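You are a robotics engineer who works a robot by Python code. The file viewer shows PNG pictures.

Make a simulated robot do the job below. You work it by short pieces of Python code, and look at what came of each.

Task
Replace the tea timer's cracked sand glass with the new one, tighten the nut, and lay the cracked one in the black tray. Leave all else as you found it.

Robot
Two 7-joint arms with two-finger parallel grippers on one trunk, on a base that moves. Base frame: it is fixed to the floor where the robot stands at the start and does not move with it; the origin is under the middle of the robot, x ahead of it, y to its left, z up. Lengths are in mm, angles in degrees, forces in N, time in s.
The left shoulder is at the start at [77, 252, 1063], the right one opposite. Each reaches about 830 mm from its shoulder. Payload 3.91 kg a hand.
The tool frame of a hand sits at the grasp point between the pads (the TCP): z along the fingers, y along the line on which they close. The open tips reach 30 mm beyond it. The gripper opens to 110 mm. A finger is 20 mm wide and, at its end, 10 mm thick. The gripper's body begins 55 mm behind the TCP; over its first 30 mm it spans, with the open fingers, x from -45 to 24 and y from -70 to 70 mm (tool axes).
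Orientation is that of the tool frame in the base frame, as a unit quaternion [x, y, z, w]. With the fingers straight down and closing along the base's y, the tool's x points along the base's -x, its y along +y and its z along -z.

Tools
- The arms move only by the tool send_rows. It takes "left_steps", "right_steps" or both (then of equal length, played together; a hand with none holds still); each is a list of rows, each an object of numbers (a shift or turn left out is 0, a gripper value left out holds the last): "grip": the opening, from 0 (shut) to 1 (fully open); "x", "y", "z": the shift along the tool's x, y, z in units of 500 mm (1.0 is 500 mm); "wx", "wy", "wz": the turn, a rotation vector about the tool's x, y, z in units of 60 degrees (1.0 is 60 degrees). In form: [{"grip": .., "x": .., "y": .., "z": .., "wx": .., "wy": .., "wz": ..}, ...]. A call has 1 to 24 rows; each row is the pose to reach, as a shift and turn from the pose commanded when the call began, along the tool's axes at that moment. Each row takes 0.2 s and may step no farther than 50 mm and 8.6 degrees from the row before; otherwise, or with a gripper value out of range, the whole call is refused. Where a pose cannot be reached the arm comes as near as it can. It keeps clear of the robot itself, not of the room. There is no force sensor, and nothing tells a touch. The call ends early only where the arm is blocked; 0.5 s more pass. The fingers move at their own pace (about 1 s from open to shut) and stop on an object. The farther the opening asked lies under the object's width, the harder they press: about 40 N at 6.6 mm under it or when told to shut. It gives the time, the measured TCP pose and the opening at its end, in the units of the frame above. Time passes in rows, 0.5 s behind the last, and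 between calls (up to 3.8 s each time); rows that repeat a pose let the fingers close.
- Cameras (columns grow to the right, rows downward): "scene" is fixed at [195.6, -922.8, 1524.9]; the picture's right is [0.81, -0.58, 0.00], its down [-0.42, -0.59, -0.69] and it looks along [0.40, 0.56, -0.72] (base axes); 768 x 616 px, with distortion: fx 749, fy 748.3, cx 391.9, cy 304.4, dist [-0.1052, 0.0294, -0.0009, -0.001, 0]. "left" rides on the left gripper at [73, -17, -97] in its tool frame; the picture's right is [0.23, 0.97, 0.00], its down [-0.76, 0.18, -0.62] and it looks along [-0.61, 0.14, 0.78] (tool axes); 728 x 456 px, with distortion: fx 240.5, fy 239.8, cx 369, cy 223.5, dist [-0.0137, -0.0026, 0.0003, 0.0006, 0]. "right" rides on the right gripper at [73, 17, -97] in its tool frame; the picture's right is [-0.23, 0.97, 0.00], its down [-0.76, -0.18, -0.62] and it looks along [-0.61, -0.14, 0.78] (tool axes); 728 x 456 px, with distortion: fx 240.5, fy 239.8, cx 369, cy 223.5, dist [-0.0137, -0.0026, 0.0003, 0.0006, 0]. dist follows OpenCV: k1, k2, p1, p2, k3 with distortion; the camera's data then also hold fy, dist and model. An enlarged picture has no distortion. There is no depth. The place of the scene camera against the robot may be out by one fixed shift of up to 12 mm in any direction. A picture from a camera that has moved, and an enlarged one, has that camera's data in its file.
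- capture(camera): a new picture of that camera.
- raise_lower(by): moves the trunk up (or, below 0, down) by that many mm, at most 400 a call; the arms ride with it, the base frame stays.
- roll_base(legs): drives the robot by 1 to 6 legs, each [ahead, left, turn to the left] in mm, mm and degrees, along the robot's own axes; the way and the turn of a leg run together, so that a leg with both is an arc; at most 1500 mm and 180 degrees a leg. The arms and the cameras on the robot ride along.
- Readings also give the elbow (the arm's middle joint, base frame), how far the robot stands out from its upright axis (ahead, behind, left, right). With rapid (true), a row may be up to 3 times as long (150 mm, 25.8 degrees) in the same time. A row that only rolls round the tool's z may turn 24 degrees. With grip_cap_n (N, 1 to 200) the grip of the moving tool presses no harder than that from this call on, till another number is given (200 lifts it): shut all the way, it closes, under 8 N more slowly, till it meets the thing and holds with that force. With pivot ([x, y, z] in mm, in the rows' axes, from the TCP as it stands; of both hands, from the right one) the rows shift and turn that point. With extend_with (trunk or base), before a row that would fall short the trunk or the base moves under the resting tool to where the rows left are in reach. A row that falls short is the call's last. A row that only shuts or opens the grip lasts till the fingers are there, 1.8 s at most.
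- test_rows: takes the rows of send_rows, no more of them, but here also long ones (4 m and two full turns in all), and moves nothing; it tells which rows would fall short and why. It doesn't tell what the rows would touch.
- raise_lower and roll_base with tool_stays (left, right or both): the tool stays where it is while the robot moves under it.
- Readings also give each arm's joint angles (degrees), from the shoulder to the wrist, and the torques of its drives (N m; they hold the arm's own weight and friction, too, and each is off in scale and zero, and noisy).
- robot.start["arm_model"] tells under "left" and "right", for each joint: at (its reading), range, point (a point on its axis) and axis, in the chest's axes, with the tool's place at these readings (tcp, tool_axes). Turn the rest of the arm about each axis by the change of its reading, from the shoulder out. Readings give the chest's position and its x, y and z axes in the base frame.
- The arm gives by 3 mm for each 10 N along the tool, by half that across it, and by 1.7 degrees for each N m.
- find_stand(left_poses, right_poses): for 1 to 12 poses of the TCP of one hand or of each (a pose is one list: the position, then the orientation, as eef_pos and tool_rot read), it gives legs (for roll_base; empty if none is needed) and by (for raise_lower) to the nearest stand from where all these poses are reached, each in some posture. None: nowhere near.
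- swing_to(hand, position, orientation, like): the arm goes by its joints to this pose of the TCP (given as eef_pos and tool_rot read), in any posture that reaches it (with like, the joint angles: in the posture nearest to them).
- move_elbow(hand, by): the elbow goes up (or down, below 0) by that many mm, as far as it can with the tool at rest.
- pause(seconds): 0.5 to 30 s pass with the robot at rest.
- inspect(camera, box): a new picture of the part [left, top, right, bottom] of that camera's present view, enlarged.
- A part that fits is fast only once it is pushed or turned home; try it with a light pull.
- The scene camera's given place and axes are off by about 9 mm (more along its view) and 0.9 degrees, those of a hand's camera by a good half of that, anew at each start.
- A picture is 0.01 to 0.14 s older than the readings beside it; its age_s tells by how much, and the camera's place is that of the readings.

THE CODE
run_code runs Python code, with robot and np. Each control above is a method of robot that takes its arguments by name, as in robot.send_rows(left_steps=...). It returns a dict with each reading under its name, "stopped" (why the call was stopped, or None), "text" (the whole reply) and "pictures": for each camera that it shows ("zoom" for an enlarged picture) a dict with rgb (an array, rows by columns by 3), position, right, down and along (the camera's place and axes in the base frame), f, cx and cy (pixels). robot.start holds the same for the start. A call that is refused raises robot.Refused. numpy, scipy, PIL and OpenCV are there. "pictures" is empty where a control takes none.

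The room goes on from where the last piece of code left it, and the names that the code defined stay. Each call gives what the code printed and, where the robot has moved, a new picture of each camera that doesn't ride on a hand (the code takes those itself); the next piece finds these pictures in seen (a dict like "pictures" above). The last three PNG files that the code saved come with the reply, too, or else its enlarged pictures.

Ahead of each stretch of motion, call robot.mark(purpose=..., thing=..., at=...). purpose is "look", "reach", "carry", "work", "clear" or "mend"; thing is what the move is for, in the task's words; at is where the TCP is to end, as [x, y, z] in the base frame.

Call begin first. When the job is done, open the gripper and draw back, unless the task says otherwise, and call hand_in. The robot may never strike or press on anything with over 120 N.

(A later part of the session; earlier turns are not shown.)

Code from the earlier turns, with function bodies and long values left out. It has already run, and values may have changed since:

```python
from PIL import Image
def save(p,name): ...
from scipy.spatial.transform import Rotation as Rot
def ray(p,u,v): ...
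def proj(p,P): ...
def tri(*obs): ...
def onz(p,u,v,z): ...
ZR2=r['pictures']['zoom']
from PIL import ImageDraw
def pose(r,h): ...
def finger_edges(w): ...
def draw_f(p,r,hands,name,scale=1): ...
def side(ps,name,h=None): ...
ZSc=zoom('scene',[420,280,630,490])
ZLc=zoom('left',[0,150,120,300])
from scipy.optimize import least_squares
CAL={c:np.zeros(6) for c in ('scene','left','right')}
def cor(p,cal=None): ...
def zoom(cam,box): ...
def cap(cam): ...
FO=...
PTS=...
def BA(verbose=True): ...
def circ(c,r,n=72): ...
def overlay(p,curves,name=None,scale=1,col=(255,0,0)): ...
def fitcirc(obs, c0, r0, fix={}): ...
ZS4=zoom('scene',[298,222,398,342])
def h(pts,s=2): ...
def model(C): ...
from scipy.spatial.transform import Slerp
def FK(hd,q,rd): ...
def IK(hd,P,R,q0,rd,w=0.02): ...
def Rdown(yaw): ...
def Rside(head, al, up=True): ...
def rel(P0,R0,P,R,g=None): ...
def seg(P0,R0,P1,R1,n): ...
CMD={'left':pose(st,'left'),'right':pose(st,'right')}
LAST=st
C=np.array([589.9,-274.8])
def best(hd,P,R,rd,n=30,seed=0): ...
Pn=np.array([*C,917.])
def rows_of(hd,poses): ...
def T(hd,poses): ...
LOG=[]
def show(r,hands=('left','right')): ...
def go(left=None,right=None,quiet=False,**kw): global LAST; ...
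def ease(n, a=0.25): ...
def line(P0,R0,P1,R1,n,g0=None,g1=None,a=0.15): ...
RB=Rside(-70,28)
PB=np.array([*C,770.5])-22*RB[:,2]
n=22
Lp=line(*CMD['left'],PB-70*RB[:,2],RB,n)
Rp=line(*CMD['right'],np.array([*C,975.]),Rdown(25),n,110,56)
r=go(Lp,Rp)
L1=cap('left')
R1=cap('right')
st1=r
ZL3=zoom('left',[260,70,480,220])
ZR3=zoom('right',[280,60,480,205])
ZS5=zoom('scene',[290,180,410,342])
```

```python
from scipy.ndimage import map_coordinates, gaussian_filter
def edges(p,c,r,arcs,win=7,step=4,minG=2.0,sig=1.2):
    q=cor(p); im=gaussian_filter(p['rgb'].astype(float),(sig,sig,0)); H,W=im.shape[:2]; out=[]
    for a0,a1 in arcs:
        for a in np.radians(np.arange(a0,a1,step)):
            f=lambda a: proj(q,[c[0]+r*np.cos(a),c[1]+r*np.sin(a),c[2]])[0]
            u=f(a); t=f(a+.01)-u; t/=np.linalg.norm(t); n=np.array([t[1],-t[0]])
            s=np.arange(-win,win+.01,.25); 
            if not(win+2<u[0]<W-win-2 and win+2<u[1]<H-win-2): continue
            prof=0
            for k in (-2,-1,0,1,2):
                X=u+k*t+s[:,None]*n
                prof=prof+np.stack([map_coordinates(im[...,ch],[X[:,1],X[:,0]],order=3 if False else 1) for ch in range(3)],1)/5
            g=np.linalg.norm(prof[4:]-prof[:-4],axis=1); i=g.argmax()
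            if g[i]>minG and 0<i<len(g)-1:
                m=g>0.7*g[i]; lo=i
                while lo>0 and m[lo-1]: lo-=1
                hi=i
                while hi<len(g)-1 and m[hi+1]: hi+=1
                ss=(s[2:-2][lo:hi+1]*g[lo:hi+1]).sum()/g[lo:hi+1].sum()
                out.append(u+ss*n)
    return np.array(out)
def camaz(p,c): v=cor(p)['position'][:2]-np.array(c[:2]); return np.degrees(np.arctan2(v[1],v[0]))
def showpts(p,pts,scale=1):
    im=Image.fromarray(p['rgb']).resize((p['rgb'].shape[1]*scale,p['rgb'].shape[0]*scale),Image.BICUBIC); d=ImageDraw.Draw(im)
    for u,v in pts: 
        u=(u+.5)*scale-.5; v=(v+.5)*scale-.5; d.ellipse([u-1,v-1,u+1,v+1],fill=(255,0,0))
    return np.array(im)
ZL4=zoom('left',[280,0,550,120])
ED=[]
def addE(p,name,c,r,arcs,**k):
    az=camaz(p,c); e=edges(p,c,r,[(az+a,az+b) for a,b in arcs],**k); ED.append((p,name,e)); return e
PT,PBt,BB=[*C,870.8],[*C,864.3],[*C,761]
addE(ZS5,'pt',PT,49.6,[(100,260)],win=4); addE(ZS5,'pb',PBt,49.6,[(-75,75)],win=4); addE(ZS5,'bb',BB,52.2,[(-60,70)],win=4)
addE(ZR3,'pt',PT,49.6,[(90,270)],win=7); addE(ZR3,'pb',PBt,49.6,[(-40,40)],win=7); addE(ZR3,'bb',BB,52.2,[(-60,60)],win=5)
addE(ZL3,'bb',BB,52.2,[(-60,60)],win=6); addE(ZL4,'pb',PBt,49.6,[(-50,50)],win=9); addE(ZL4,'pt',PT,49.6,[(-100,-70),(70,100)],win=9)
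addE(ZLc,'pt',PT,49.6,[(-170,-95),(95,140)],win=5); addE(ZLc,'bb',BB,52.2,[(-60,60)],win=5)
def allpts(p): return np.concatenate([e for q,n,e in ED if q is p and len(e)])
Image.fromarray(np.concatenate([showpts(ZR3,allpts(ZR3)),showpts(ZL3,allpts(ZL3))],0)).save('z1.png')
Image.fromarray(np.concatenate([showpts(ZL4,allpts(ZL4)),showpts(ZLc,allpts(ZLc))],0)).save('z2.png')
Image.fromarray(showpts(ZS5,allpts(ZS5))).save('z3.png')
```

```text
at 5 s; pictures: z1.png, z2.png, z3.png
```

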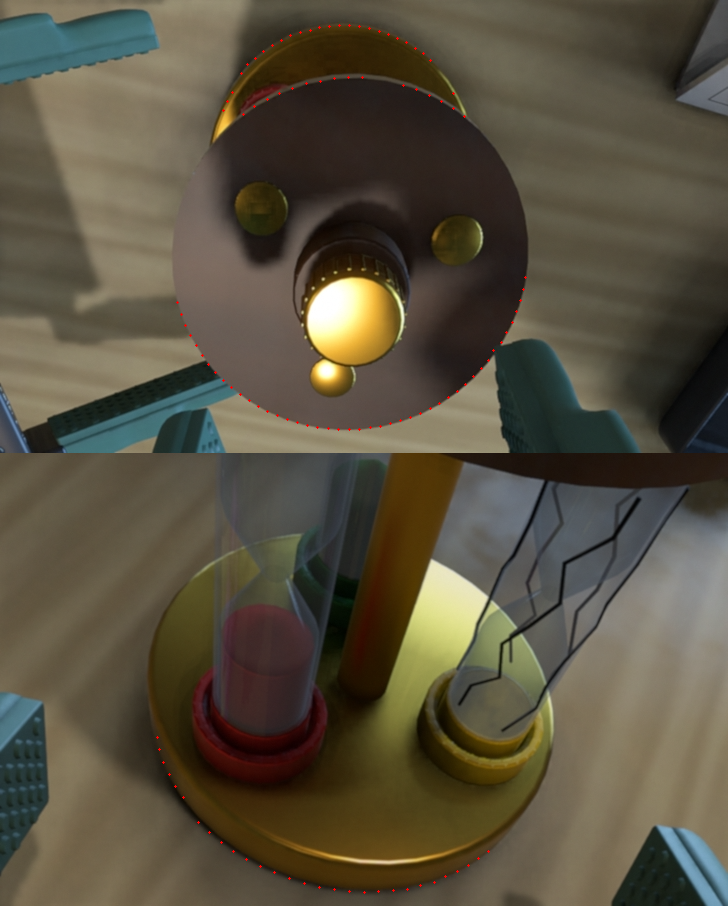

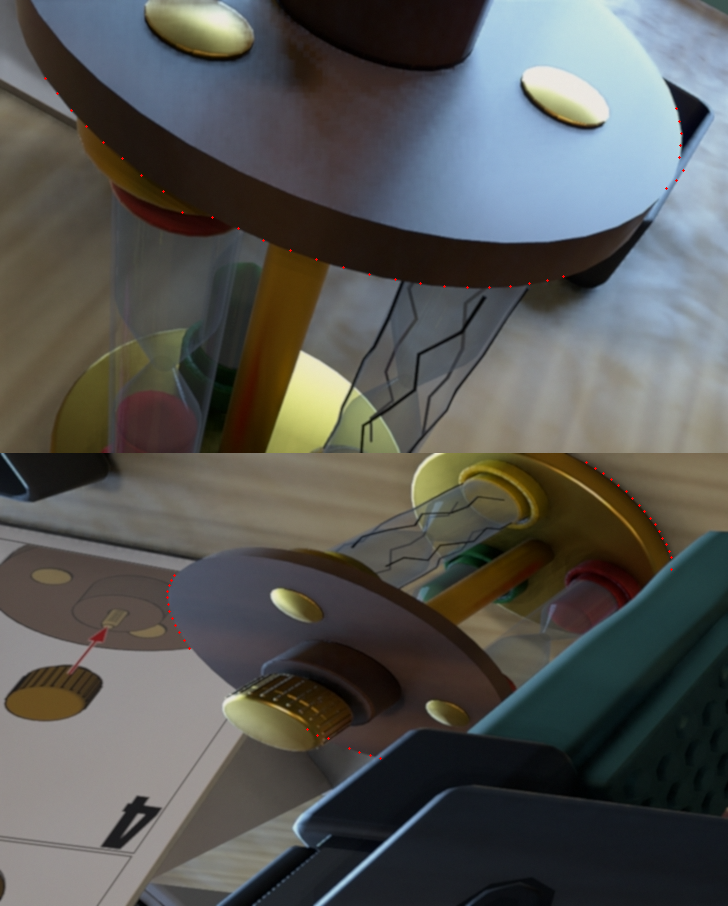

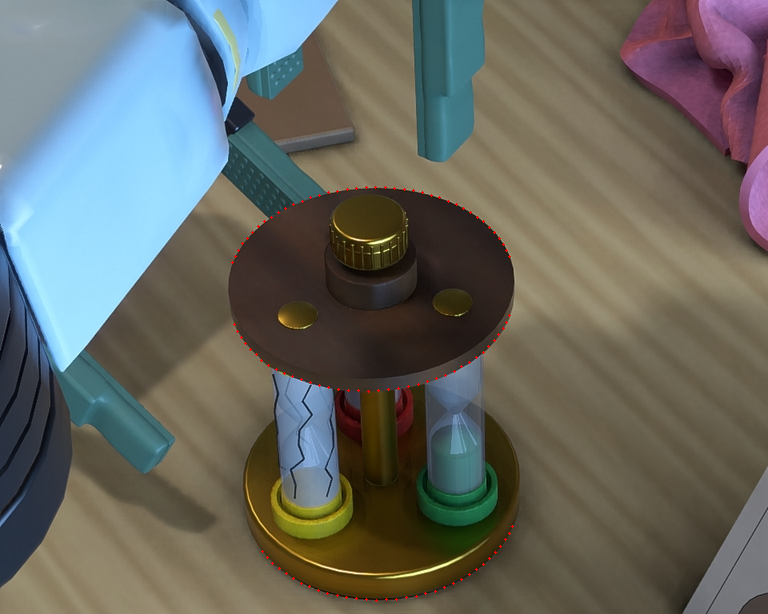

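```python
PTS['studY']+= [(ZR3,332.5,377,1.5),(ZL4,565,97,3),(ZS5,298,315.5,1.5)]
PTS['studR']=[(ZR3,261.5,208,1.5),(ZL4,199,29,3),(ZLc,447,260,2)]
PTS['studG']=[(ZR3,457,240,1.5),(ZS5,452.5,302.5,1.5),(ZS4,487,192.5,1.5)]
PTS['nut']+=[(ZR3,354,321,2),(ZS5,368.5,218,2)]
PTS['cardc']=[(ZR3,676,100,3),(ZR2,608,309,2),(ZSc,100,184,2)]
t1,R1_=pose(st1,'right')
FO+=[(ZS5,269,99,t1,R1_,-1,-28.1,3)] if False else []
MOD=dict(cx=C[0],cy=C[1],px=C[0],py=C[1],rp=49.6,zpt=870.8,zpb=864.3,rb=52.2,zb=761.)
def cdef(n,M):
    return {'pt':([M['px'],M['py'],M['zpt']],M['rp']),'pb':([M['px'],M['py'],M['zpb']],M['rp']),'bb':([M['cx'],M['cy'],M['zb']],M['rb'])}[n]
def cres(q,c,r,e):
    d=np.stack([(e[:,0]-q['cx'])/q['f'],(e[:,1]-q['cy'])/q['f'],np.ones(len(e))],1)@np.stack([q['right'],q['down'],q['along']])
    X=q['position']+d*((c[2]-q['position'][2])/d[:,2])[:,None]
    a=np.arctan2(X[:,1]-c[1],X[:,0]-c[0])
    f=lambda a: proj(q,np.stack([c[0]+r*np.cos(a),c[1]+r*np.sin(a),c[2]+0*a],1))
    u=f(a); t=f(a+.01)-u; t/=np.linalg.norm(t,axis=1)[:,None]
    return (e-u)[:,0]*t[:,1]-(e-u)[:,1]*t[:,0]
def skey(p): return (p['cam'],)+tuple(np.round(p['position'],0))
def BA2():
    names=list(PTS); mk=list(MOD)
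    sts=sorted({skey(o[0]) for n in names for o in PTS[n] if o[0]['cam']!='scene'}|{skey(e[0]) for e in ED if e[0]['cam']!='scene'})
    X0=[tri(*[(cor(o[0]),o[1],o[2]) for o in PTS[n] if o[3]<100])[0] for n in names]
    i0=21; i1=i0+len(mk); i2=i1+6*len(sts)
    def res(x):
        cal={'scene':x[0:6],'left':x[6:12],'right':x[12:18]}; hw,tz,dy=x[18:21]; M=dict(zip(mk,x[i0:i1])); sn=x[i1:i2].reshape(-1,6)
        out=[x[0:3]/12,x[3:6]/0.6,x[6:9]/6,x[9:12]/0.35,x[12:15]/6,x[15:18]/0.35,[(hw-10)/1,(tz-30)/0.5,dy/0.7],(sn/[.3,.3,.3,.1,.1,.1]).ravel()]
        cache={}
        def cc(p):
            if id(p) not in cache:
                cache[id(p)]=cor(p,cal) if p['cam']=='scene' else cor(p,{p['cam']:cal[p['cam']]+sn[sts.index(skey(p))]})
            return cache[id(p)]
        for p,u,v,t,R,sx,y,s in FO:
            out.append((proj(cor(p,cal),t+R@np.array([sx*hw,y+np.sign(y)*dy,tz]))[0]-[u,v])/s)
        for i,n in enumerate(names):
            for p,u,v,s in PTS[n]: out.append((proj(cc(p),x[i2+3*i:i2+3+3*i])[0]-[u,v])/s)
        for p,n,e in ED:
            if len(e): out.append(cres(cc(p),*cdef(n,M),e)/2.5)
        return np.concatenate(out)
    x0=np.concatenate([CAL['scene'],CAL['left'],CAL['right'],[9.6,30,0.5],[MOD[k] for k in mk],np.zeros(6*len(sts)),np.ravel(X0)])
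    s=least_squares(res,x0,loss='soft_l1',f_scale=1.0,max_nfev=30); x=s.x
    CAL.update({'scene':x[0:6],'left':x[6:12],'right':x[12:18]}); MOD.update(zip(mk,x[i0:i1]))
    sd=np.sqrt(np.diag(np.linalg.inv(s.jac.T@s.jac)))
    for i,c in enumerate(CAL): print(c,CAL[c],sd[6*i:6*i+6])
    print(x[18:21]); print({k:(round(MOD[k],2),round(sd[i0+i],2)) for i,k in enumerate(mk)})
    for k,v in zip(sts,x[i1:i2].reshape(-1,6)): print(k,v)
    print('rms',np.sqrt(np.mean(s.fun**2)))
    P={n:x[i2+3*i:i2+3+3*i] for i,n in enumerate(names)}
    for i,n in enumerate(names): print(n,P[n],sd[i2+3*i:i2+3+3*i])
    return P
P=BA2()
```

```text
scene [ 12.34 -20.82   5.21   0.37  -0.51  -0.93] [1.95 2.52 2.49 0.16 0.12 0.1 ]
left [ 0.59 -2.03 11.84  0.06 -0.09  0.63] [0.4  0.48 0.72 0.16 0.13 0.11]
right [-6.99 -2.16 -5.25  0.14  0.24  0.18] [0.47 0.58 0.85 0.15 0.14 0.13]
[ 9.54 29.63  0.21]
{'cx': (np.float64(589.91), np.float64(0.43)), 'cy': (np.float64(-274.15), np.float64(0.46)), 'px': (np.float64(589.94), np.float64(0.38)), 'py': (np.float64(-274.09), np.float64(0.38)), 'rp': (np.float64(49.84), np.float64(0.18)), 'zpt': (np.float64(870.53), np.float64(0.6)), 'zpb': (np.float64(864.67), np.float64(0.58)), 'rb': (np.float64(51.07), np.float64(0.32)), 'zb': (np.float64(759.01), np.float64(0.83))}
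('left', np.float64(360.0), np.float64(-5.0), np.float64(1084.0)) [ 0.14  0.07 -0.01 -0.03  0.08  0.01]
('left', np.float64(561.0), np.float64(-143.0), np.float64(923.0)) [ 0.14  0.1   0.36 -0.02  0.    0.05]
('right', np.float64(306.0), np.float64(-477.0), np.float64(1100.0)) [ 0.02  0.    0.   -0.01  0.02 -0.03]
('right', np.float64(664.0), np.float64(-257.0), np.float64(1073.0)) [-0.02  0.26 -0.18 -0.05  0.    0.  ]
rms 0.4580227665638595
nut [ 590.33 -274.14  898.79] [0.53 0.53 0.75]
studY [ 559.15 -275.64  870.85] [0.43 0.47 0.6 ]
newtop [608.77  54.62 856.79] [1.13 1.15 1.59]
mat1 [695.59 -85.2  764.19] [1.32 1.03 1.53]
mat2 [736.72  45.73 765.21] [1.73 1.51 1.89]
mat3 [515.55 -28.3  763.05] [1.11 0.92 1.83]
tab [443.16 235.69 757.06] [1.46 3.99 4.19]
card1 [ 646.58 -400.01  769.83] [1.72 1.32 2.31]
card2 [ 642.17 -533.11  770.88] [1.49 1.03 2.12]
card3 [ 650.29 -499.68  782.44] [0.89 0.83 0.94]
card4 [ 661.28 -466.96  799.6 ] [0.97 0.86 0.99]
studR [ 604.4  -246.72  870.46] [0.51 0.53 0.65]
studG [ 607.14 -300.27  870.67] [0.49 0.53 0.72]
cardc [ 643.19 -390.9   764.92] [0.94 0.89 1.42]
at 5 s; pictures: none, as the robot has not moved
```

```python
C=np.array([590.1,-274.15]); dB=np.array([np.cos(np.radians(-70)),np.sin(np.radians(-70)),0])
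PB=np.array([*C,771.5])+7*dB-30*RB[:,2]+np.array([0,0.5,0])
n=19
Lp=line(*CMD['left'],PB,RB,n)
Rp=line(*CMD['right'],np.array([C[0]+0.4,C[1]-0.5,936.]),Rdown(-110),n,56,44,a=0.12)
T('left',Lp)
r=go(Lp,Rp); st2=r
ZL5=zoom('left',[180,30,560,270]); ZR5=zoom('right',[260,70,520,240]); ZS6=zoom('scene',[290,190,410,352])
def model(C):
    return [circ([*C,870.5],49.8,200),circ([*C,864.6],49.8,200),circ([*C,870.5],16),circ([*C,882],16),circ([*C,898.8],12.3),circ([*C,759],51,200),circ([*C,772],50.5,200)]
overlay(ZL5,model(C),'z1.png',2); overlay(ZR5,model(C),'z2.png',2)
draw_f(cor(ZS6),st2,['left','right'],'z3.png')
```

```text
every row is in reach
t 9.2 stopped None
left [ 585.  -255.3  784.5] err [ 1.6  0.  -1.1] rot err [-0.01 -0.02  0.07] w 110.1 
   q [82.2, -15.5, -55.9, 52.4, 58.5, -36.3, 150.5] tq [16.45, -8.09, 3.54, 6.75, 0.19, 0.89, 0.0] elb [325.7, 137.0, 877.5]
right [ 589.3 -273.8  936.9] err [-1.2  0.8  0.9] rot err [-0.23  0.12 -0.11] w 43.5 
   q [124.4, 41.9, -82.8, 83.4, -89.3, 99.0, 151.7] tq [18.39, 0.1, 8.37, -0.12, -0.05, -0.16, -0.21] elb [343.7, -451.8, 1078.0]
chest [59.1, -0.4, 1075.0]
at 9 s; pictures: scene, z1.png, z2.png, z3.png
```

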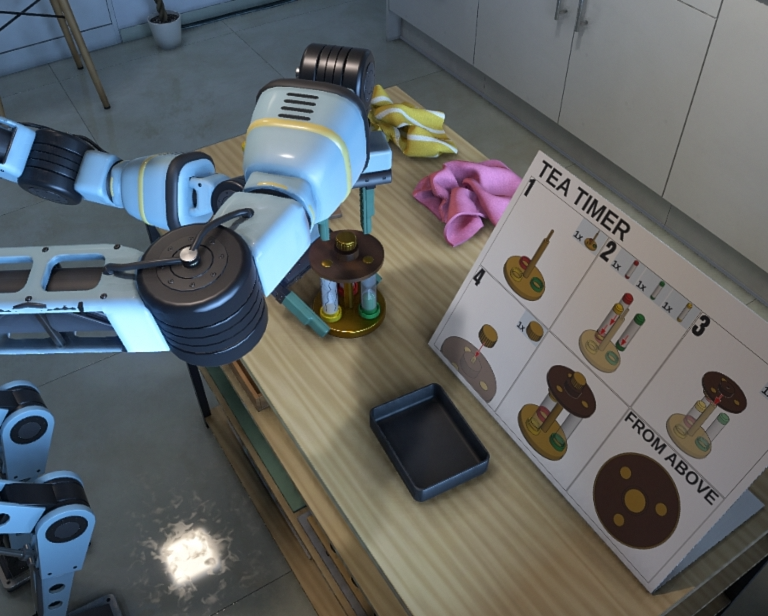

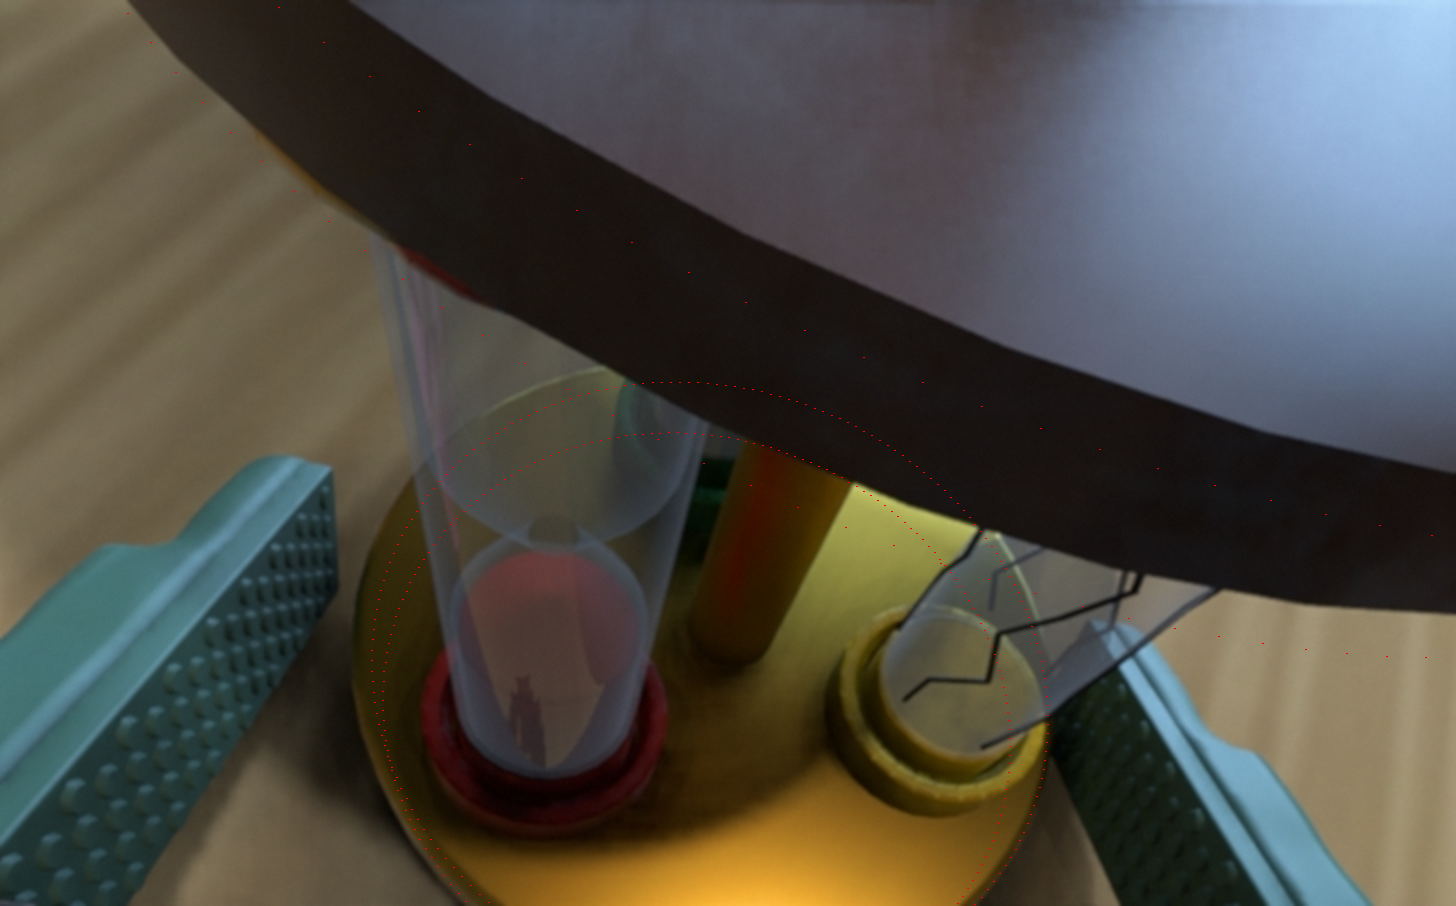

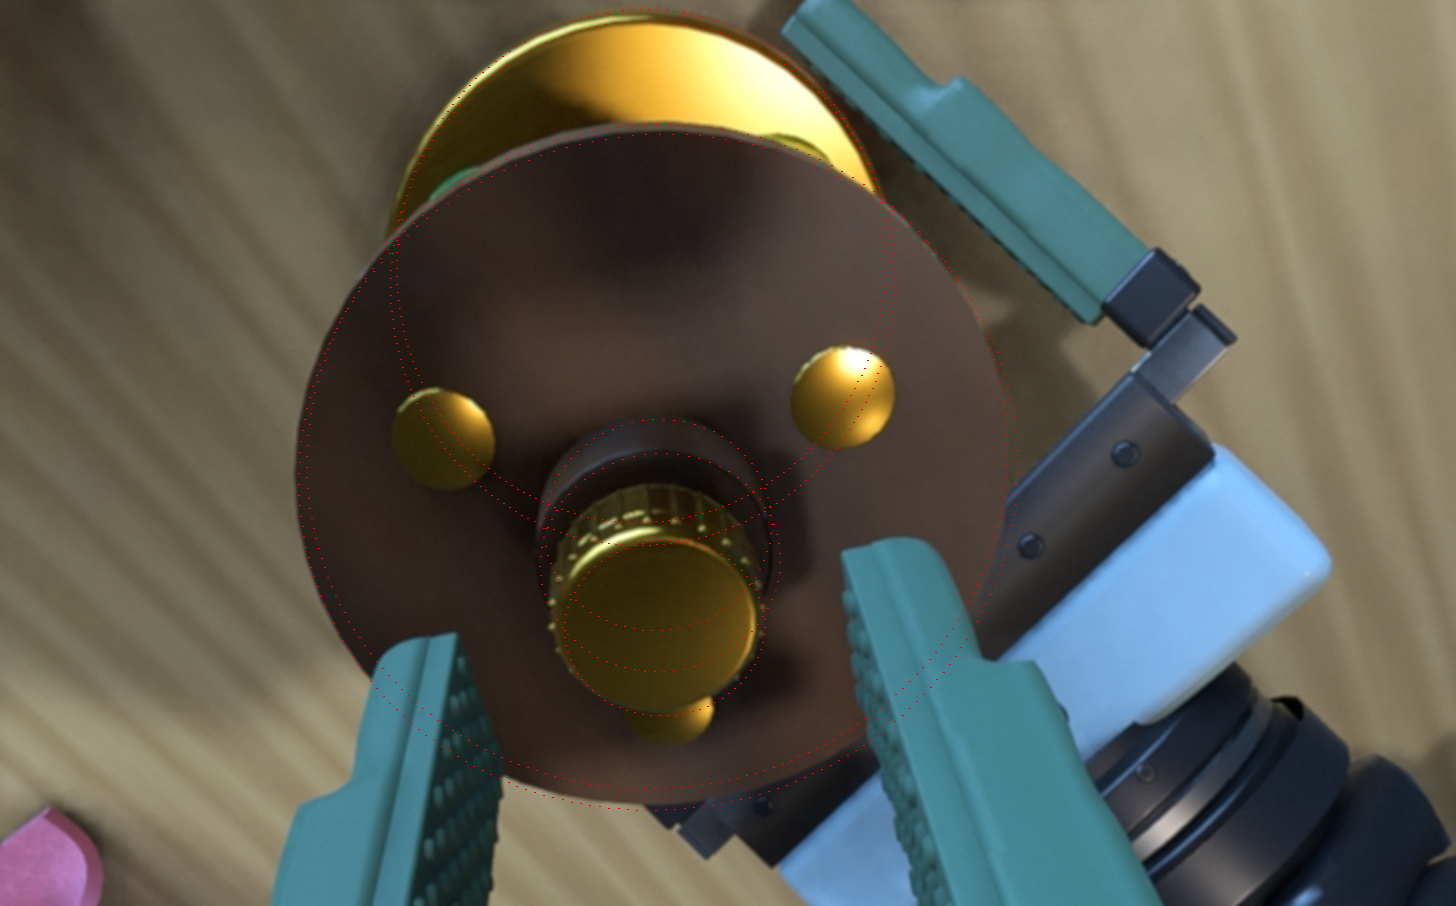

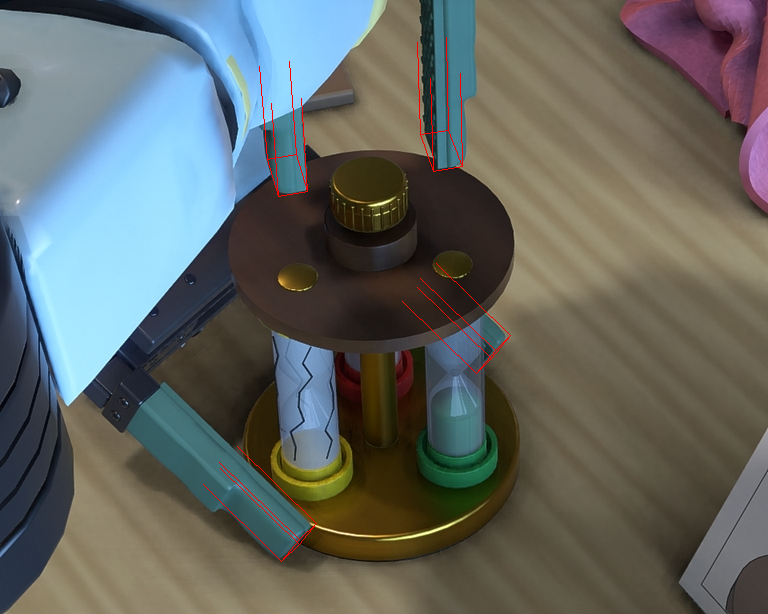

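```python
def fitE(items,c0,free=('x','y')):
    # items: (pic,edge pts,dz,r) circles sharing one axis
    def res(x):
        c=np.array(c0,float); 
        for k,v in zip(free,x): c['xyz'.index(k)]=v
        return np.concatenate([cres(cor(p),c+[0,0,dz],r,e) for p,e,dz,r in items if len(e)])
    s=least_squares(res,[c0['xyz'.index(k)] for k in free],loss='soft_l1',f_scale=.7)
    c=np.array(c0,float)
    for k,v in zip(free,s.x): c['xyz'.index(k)]=v
    return c,np.median(np.abs(s.fun)).round(2)
def arcE(p,c,r,arcs,**k):
    az=camaz(p,c); return edges(p,c,r,[(az+a,az+b) for a,b in arcs],**k)
def intool(r,hd,X): t,R=pose(r,hd); return (R.T@(np.array(X)-t)).round(2)
# right: plate rim
e1=arcE(ZR5,[*C,870.5],49.8,[(75,290)],win=6); e2=arcE(ZR5,[*C,759],51,[(-60,50)],win=4)
c,m=fitE([(ZR5,e1,0,49.8)],[*C,870.5]); print('plate',c,m,intool(st2,'right',c))
c,m=fitE([(ZR5,e1,0,49.8),(ZR5,e2,-111.5,51)],[*C,870.5],'xyz'); print('plate',c,m,intool(st2,'right',c))
cs=np.mean([onz(cor(ZR5),*uv,870.8) for uv in h([(444,438),(843,397),(670,706)])],0); print('studs',cs,intool(st2,'right',cs))
e3=arcE(ZR5,[*C,897.5],12.8,[(100,260)],win=4,step=8); e4=arcE(ZR5,[*C,887],12.8,[(-60,60)],win=5,step=8)
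c,m=fitE([(ZR5,e3,0,12.8),(ZR5,e4,-10.5,12.8)],[*C,897.5]); print('nut',c,m,intool(st2,'right',c))
e5=arcE(ZL5,[C[0]+1.5,C[1],771],51,[(-180,-70),(60,180)],win=6); 
e5=np.array([e for e in e5 if e[0]<210 and e[1]>240 or (e[0]>480 and e[1]>360) or (e[0]>480 and 262<e[1]<320)])
c,m=fitE([(ZL5,e5,0,51)],[*C,771]); print('base',c,m,intool(st2,'left',c))
Image.fromarray(np.concatenate([showpts(ZR5,np.concatenate([e1,e2,e3,e4])),showpts(ZL5,e5)],0)).save('z1.png')
```

```text
plate [ 589.9  -275.55  870.5 ] 0.52 [ 1.14 -1.21 66.4 ]
plate [ 590.94 -273.97  868.4 ] 0.75 [-0.71 -1.64 68.5 ]
studs [ 590.07 -275.57  870.8 ] [ 1.1  -1.37 66.1 ]
nut [ 589.96 -274.4   897.5 ] 1.66 [ 0.16 -0.85 39.4 ]
base [ 591.23 -275.28  771.  ] 0.78 [-2.11  1.01 24.79]
at 9 s; pictures: z1.png
```

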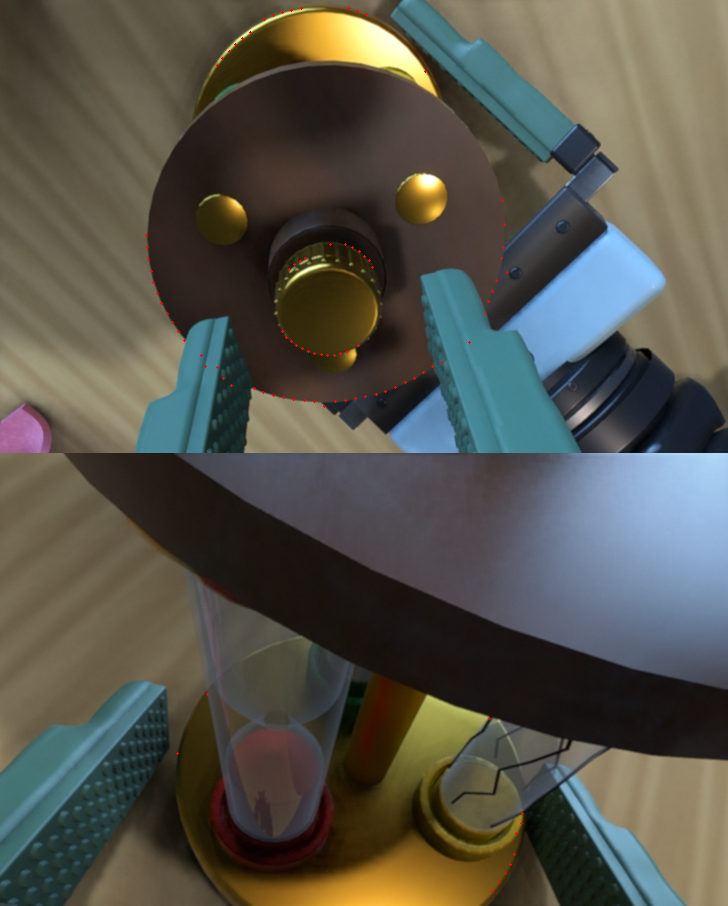

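```python
P0,R0_=CMD['right']; CMD['right']=(P0+[-1.0,0.9,0.7],Rot.from_rotvec(np.radians([-0.3,0.05,0])).as_matrix()@R0_)
P0,R0_=CMD['left']; CMD['left']=(P0+[0.3,-0.3,-1.3],R0_); PB=CMD['left'][0].copy()
PN=np.array([590.4,-274.45,915.5])
Rp=line(*CMD['right'],PN,Rdown(-110),4,44,40,a=0.25)
Lp=[(PB,RB,0)]*5
Rp=Rp+[(PN,Rdown(-110),0)]
r=go(Lp,Rp); st3=r
ZR6=zoom('right',[260,70,520,240]); ZS7=zoom('scene',[300,205,400,285]); ZS7b=zoom('scene',[290,190,410,352])
save(ZR6,'z1.png'); save(ZS7,'z2.png'); overlay(ZS7b,model(C),'z3.png');
```

```text
t 10.8 stopped None
left [ 583.8 -254.8  784.5] err [0.1 0.8 0.2] rot err [-0.08  0.2  -0.36] w 103.4 
   q [82.4, -15.6, -55.8, 52.5, 58.9, -36.6, 150.3] tq [17.96, -6.98, 4.13, 6.26, 0.12, 1.13, 0.04] elb [329.6, 140.6, 877.5]
right [ 589.7 -274.2  915.4] err [-0.7  0.2 -0.1] rot err [ 0.23 -0.12  0.05] w 25.0 
   q [123.6, 42.5, -84.9, 83.9, -89.4, 95.8, 151.5] tq [19.33, 1.48, 8.81, -0.22, -0.55, -0.55, -0.11] elb [336.9, -455.3, 1072.2]
chest [59.6, -0.1, 1073.2]
at 11 s; pictures: scene, z1.png, z2.png, z3.png
```

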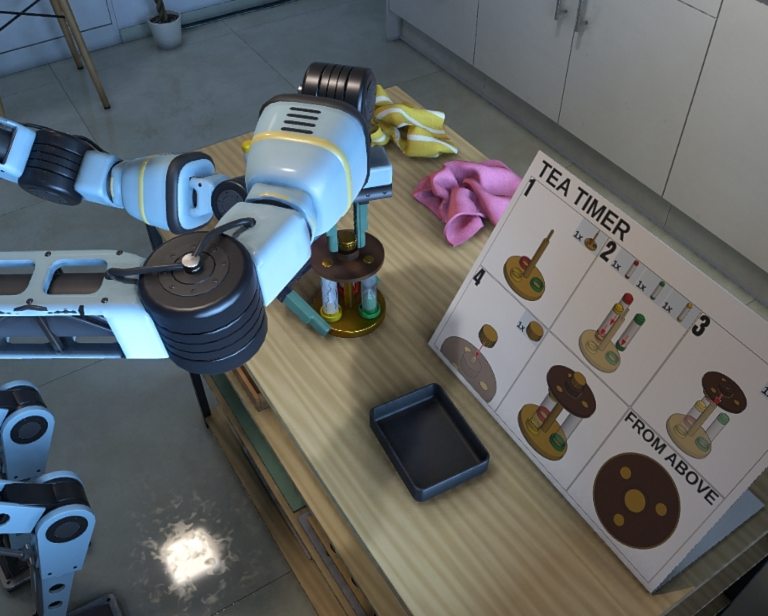

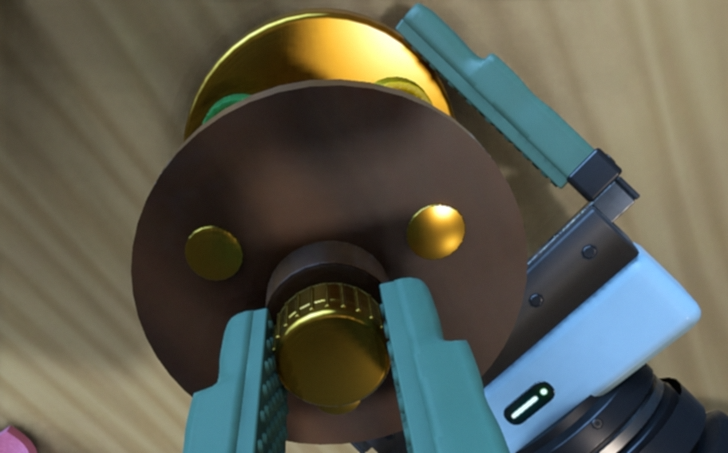

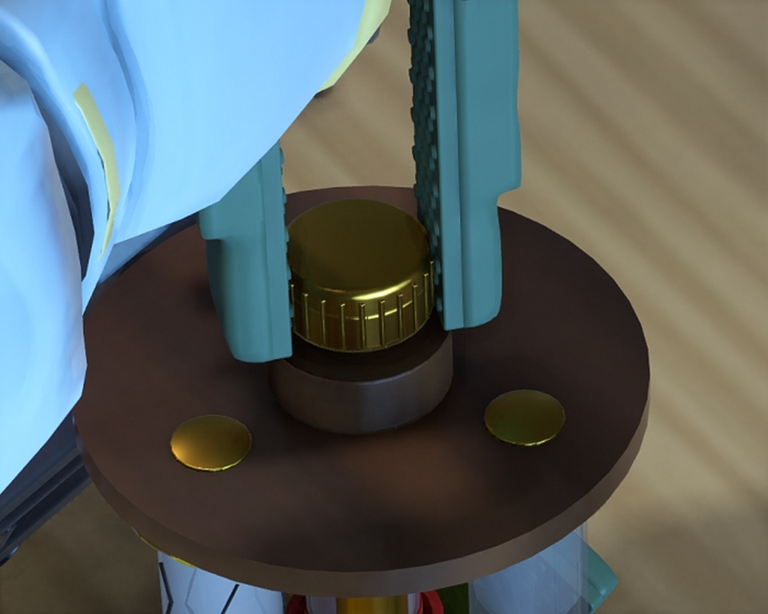

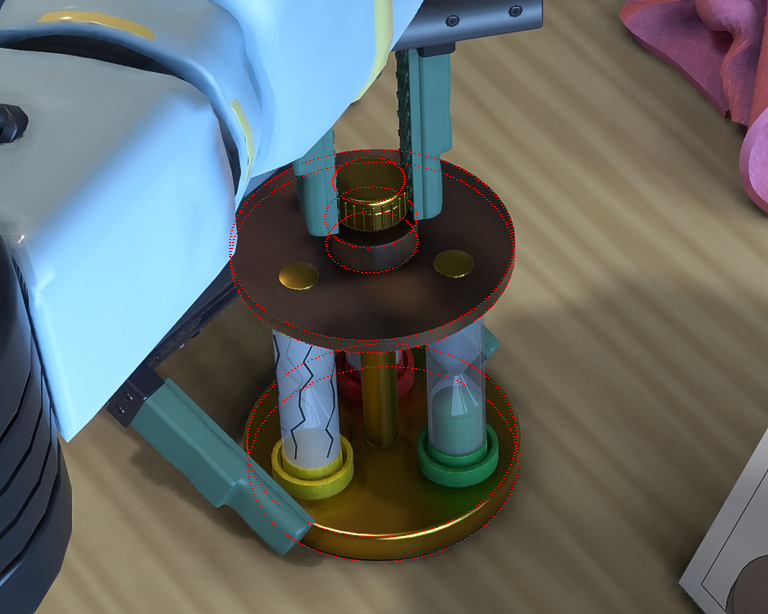

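```python
def roll(P0,y0,y1,n,P1=None,g=None,a=0.2):
    P1=P0 if P1 is None else np.array(P1,float)
    return [(P0+(P1-P0)*s,Rdown(y0+(y1-y0)*s),g) for s in ease(n,a)]
robot.mark(purpose='work',thing='nut (unscrew)',at=list(PN))
r=go(right=roll(PN,-110,70,11)); st4=r
ZR7=zoom('right',[260,70,520,240]); ZS8=zoom('scene',[300,205,400,285]); ZS8b=zoom('scene',[290,190,410,352])
save(ZR7,'z1.png'); save(ZS8,'z2.png'); overlay(ZS8b,model(C),'z3.png');
```

```text
t 13.4 stopped None
left [ 584.9 -255.   784.8] err [1.2 0.6 0.5] rot err [ 0.19  0.16 -0.02] w 103.4 
   q [82.6, -15.5, -55.8, 52.8, 58.5, -36.8, 150.9] tq [17.28, -7.86, 3.96, 6.49, 0.34, 1.17, -0.12] elb [329.2, 139.8, 872.0]
right [ 590.7 -275.6  914.8] err [ 0.3 -1.2 -0.7] rot err [ 0.12  0.23 -0.2 ] w 24.9 
   q [123.6, 42.5, -84.2, 83.7, -89.6, 96.6, -28.5] tq [19.39, -1.04, 8.7, 0.05, -0.01, -0.63, -0.17] elb [341.4, -454.5, 1067.6]
chest [60.8, 0.6, 1071.4]
at 13 s; pictures: scene, z1.png, z2.png, z3.png
```

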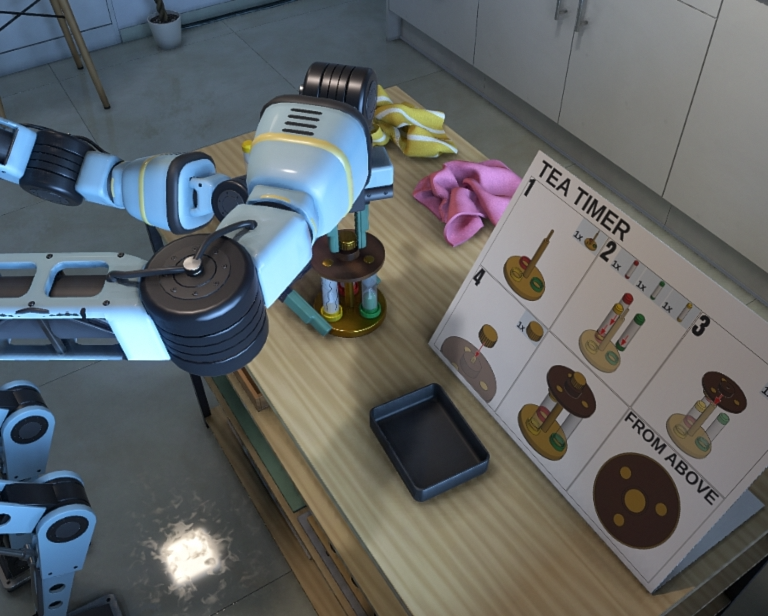

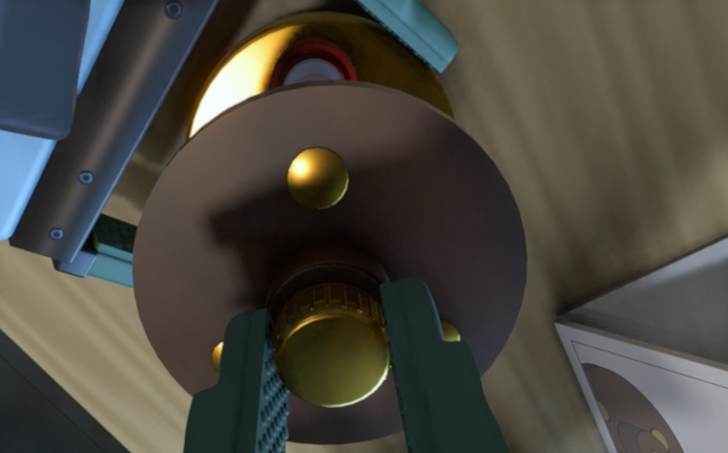

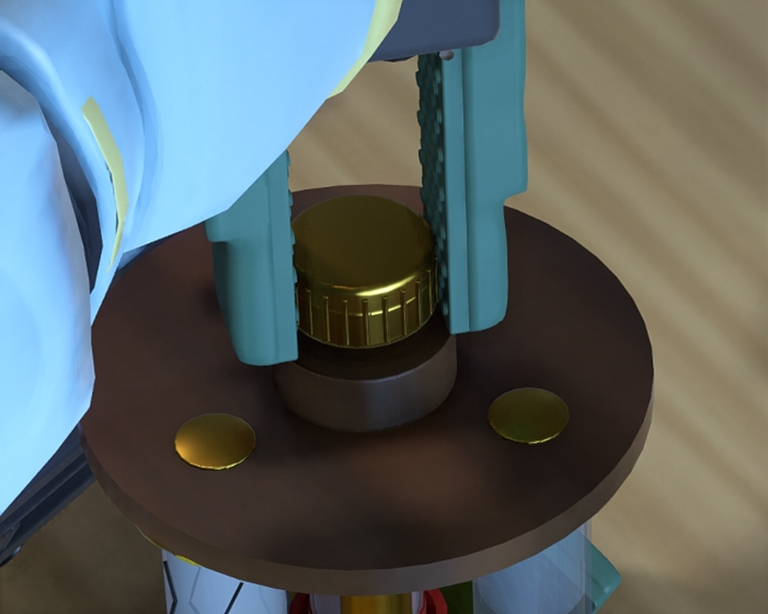

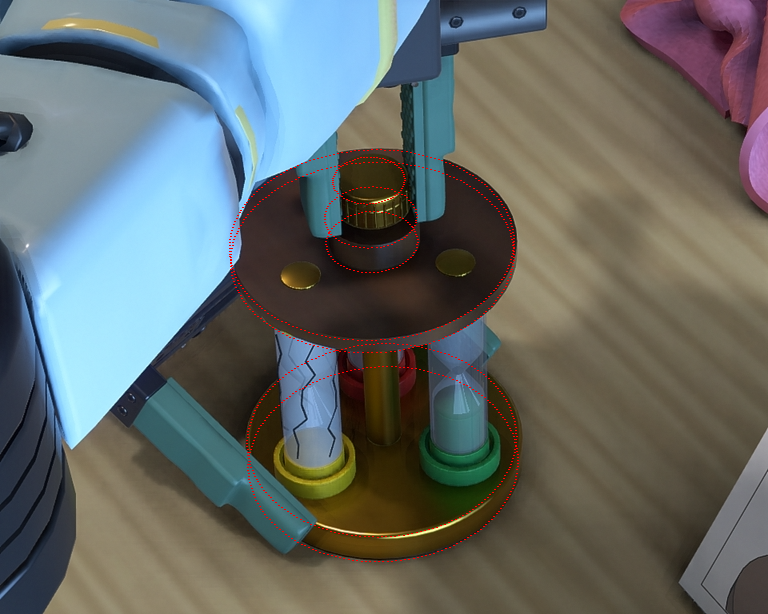

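```python
PN1=PN+[0,0,2.0]
try:
    r=go(right=roll(PN,70,190,7,P1=PN1))
except robot.Refused as e:
    print('refused',e)
    r=go(right=roll(PN,70,190,7,P1=PN1),rapid=True)
st5=r
ZR8=zoom('right',[260,70,520,240]); ZS9=zoom('scene',[300,205,400,285]); ZS9b=zoom('scene',[290,190,410,352])
save(ZR8,'z1.png'); save(ZS9,'z2.png'); overlay(ZS9b,model(C),'z3.png');
```

```text
t 15.2 stopped None
left [ 585.  -255.   784.8] err [1.3 0.6 0.5] rot err [-0.04  0.01 -0.06] w 103.4 
   q [82.5, -15.5, -55.9, 52.7, 58.5, -36.6, 150.7] tq [17.32, -7.6, 3.76, 5.46, 0.16, 1.04, 0.03] elb [328.3, 139.2, 872.7]
right [ 592.4 -275.1  916. ] err [ 2.  -0.7 -1.5] rot err [0.   0.   0.21] w 24.9 
   q [123.4, 42.3, -84.3, 83.7, -89.9, 96.5, -148.8] tq [18.94, 0.53, 9.04, 0.56, 0.43, 0.54, -0.2] elb [341.8, -451.1, 1071.6]
chest [59.7, -0.6, 1072.4]
at 15 s; pictures: scene, z1.png, z2.png, z3.png
```

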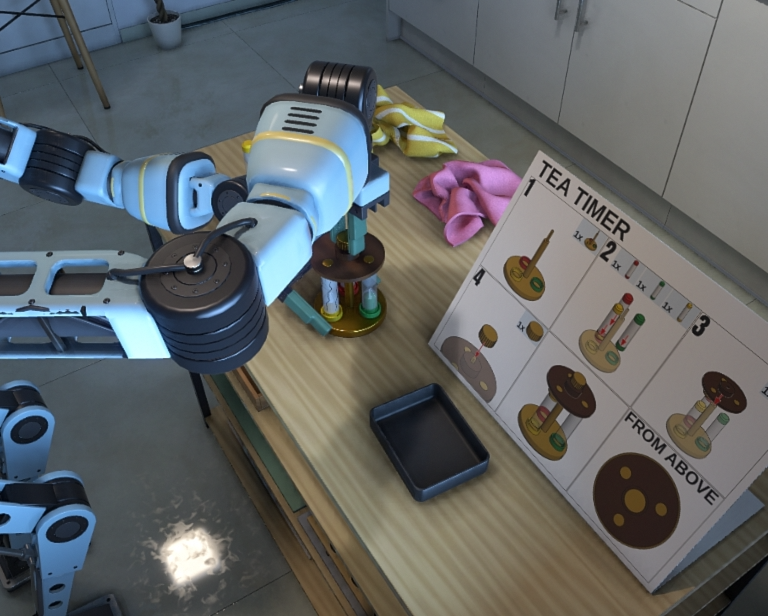

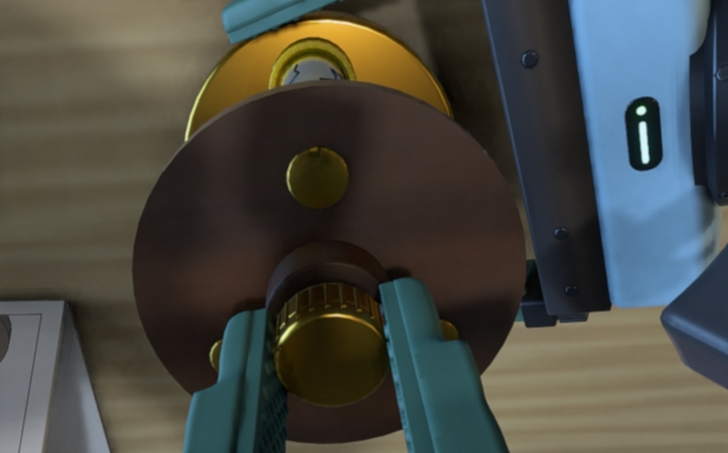

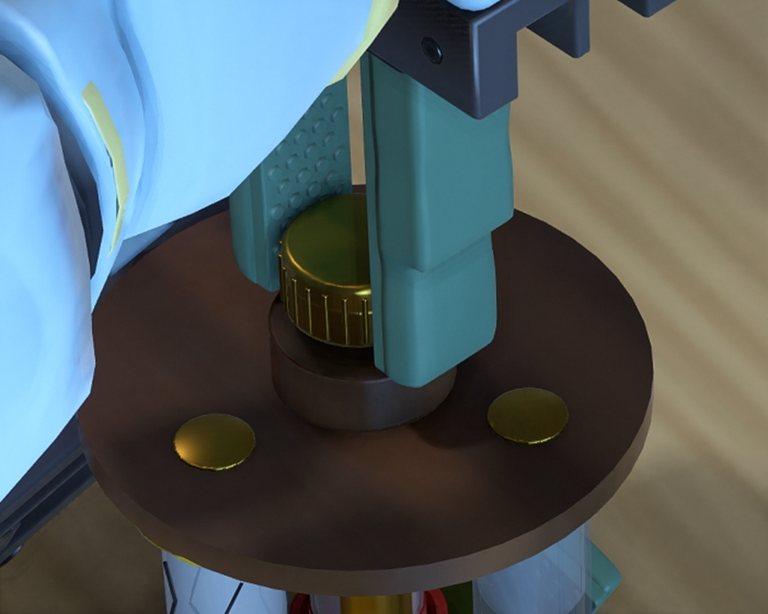

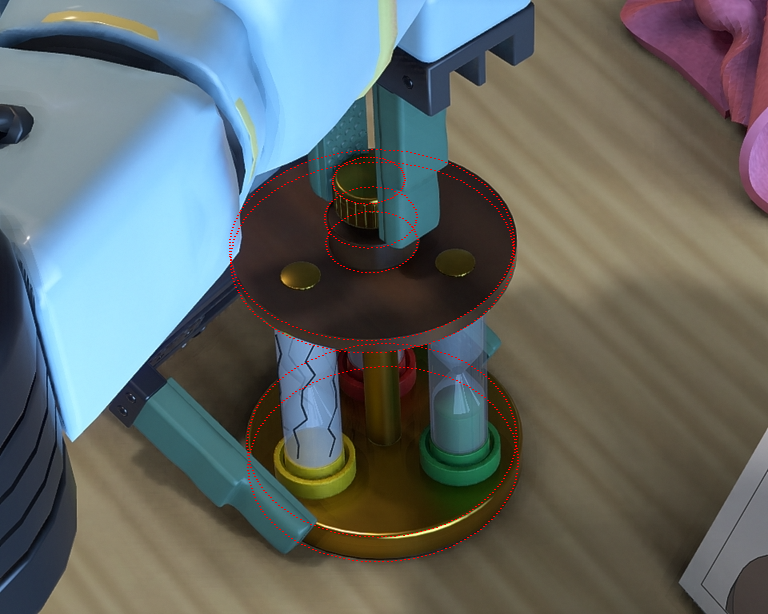

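```python
def toolpic(p,r,hd):
    q=cor(p); t,R=pose(r,hd); q=dict(q); q['position']=R.T@(q['position']-t)
    for k in ('right','down','along'): q[k]=R.T@q[k]
    return q
def overlay_q(q,curves,scale=2,col=(255,0,0)):
    im=Image.fromarray(q['rgb']); im=im.resize((int(im.width*scale),int(im.height*scale)),Image.BICUBIC); d=ImageDraw.Draw(im)
    for c in curves:
        for a in (proj(q,c)+0.5)*scale-0.5: d.point(tuple(a),fill=col); d.point((a[0]+1,a[1]),fill=col)
    return im
def tipcurves(w): 
    return [np.linspace([-9.6,s*(w/2+.3),29.7],[9.6,s*(w/2+.3),29.7],20) for s in (-1,1)]+[np.linspace([9.6,s*(w/2+.3),29.7],[9.6,s*(w/2+.3),0],30) for s in (-1,1)]
ZN=zoom('right',[320,140,440,230]); q=toolpic(ZN,st5,'right')
overlay_q(q,[circ([0,0,17.5],12.6),circ([0,0,28.5],12.6),circ([0,0,33.8],16),circ([0,0,45.5],16)]+tipcurves(24.9)).save('z1.png')
for p,r in ((ZR6,st3),(ZR7,st4),(ZR8,st5)):
    q=toolpic(p,r,'right')
    t,R=pose(r,'right')
    e=arcE(p,[t[0],t[1],t[2]-45.3],49.8,[(70,125),(235,290)],win=8); e2=arcE(p,[t[0],t[1],t[2]-51.2],49.8,[(-45,45)],win=6)
    c,m=fitE([(p,e,0,49.8),(p,e2,-5.9,49.8)],[t[0],t[1],t[2]-45.3],'xyz'); print(c,m,intool(r,'right',c))
```

```text
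[ 590.01 -274.78  872.47] 1.98 [ 0.63 -0.46 42.93]
[ 592.1  -273.59  868.93] 0.08 [ 2.34  0.82 45.87]
[ 592.29 -274.73  868.63] 0.75 [ 0.05  0.38 47.37]
at 15 s; pictures: z1.png
```

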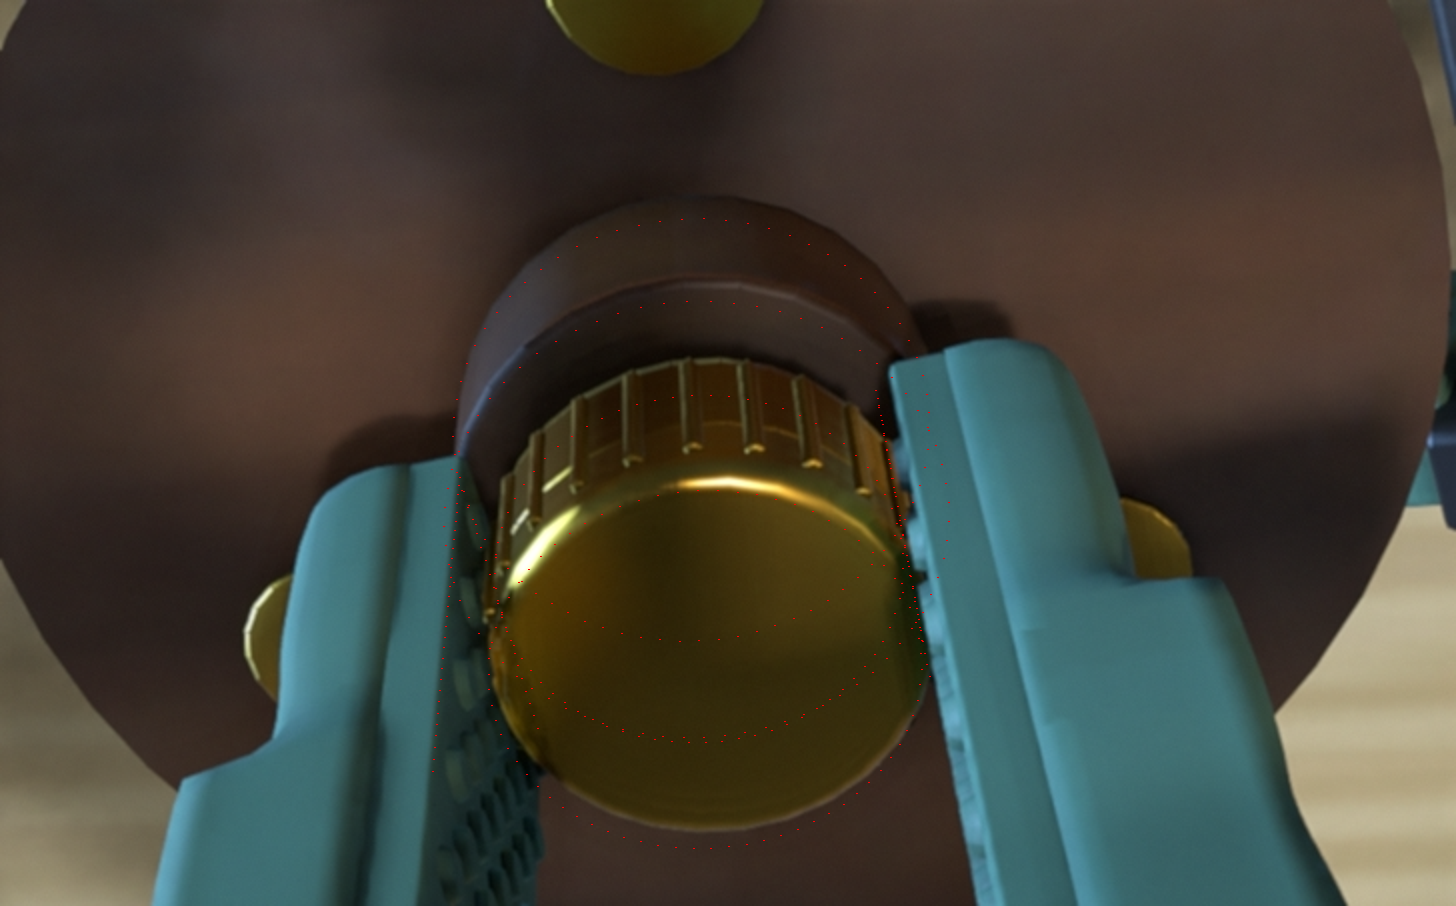

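```python
turned=300
NC=np.array([591.1,-274.9])
def stroke_out(y_from,pull=1.5,y0=-120,y1=200):
    global turned
    Pa=CMD['right'][0]; Pg=np.array([*NC,915.5+turned/360])
    rows=[(Pa,Rdown(y_from),36)]+roll(Pa,y_from,y0,16,P1=Pg,g=36,a=0.12)+[(Pg,Rdown(y0),0)]
    r=go(right=rows,quiet=True); print('grip',r['right_width'],r['right_eef_pos'])
    if r['stopped']: return r
    r=go(right=roll(Pg,y0,y1,16,P1=Pg+[0,0,(y1-y0)/360+pull],a=0.12)); turned+=y1-y0
    return r
r=stroke_out(190); st6=r
ZN2=zoom('right',[320,140,440,230]); ZS10=zoom('scene',[300,205,400,285])
save(ZN2,'z1.png'); save(ZS10,'z2.png')
```

```text
grip 24.9 [590.2, -274.9, 915.6]
t 23.3 stopped None
left [ 585.2 -254.8  785.1] err [1.5 0.8 0.8] rot err [-0.1   0.36 -0.09] w 103.4 
   q [82.5, -15.6, -55.7, 52.2, 59.2, -36.6, 150.2] tq [16.36, -8.7, 3.37, 5.29, 0.19, 0.71, -0.12] elb [328.5, 136.9, 871.9]
right [ 591.6 -275.7  917.5] err [ 0.5 -0.8 -1.2] rot err [0.05 0.36 0.39] w 25.1 
   q [122.9, 42.1, -83.4, 83.2, -90.1, 97.2, -159.2] tq [20.66, 0.31, 10.1, -0.65, -0.73, -0.72, -0.16] elb [342.2, -454.4, 1069.0]
chest [59.1, -0.5, 1073.1]
at 23 s; pictures: scene, z1.png, z2.png
```

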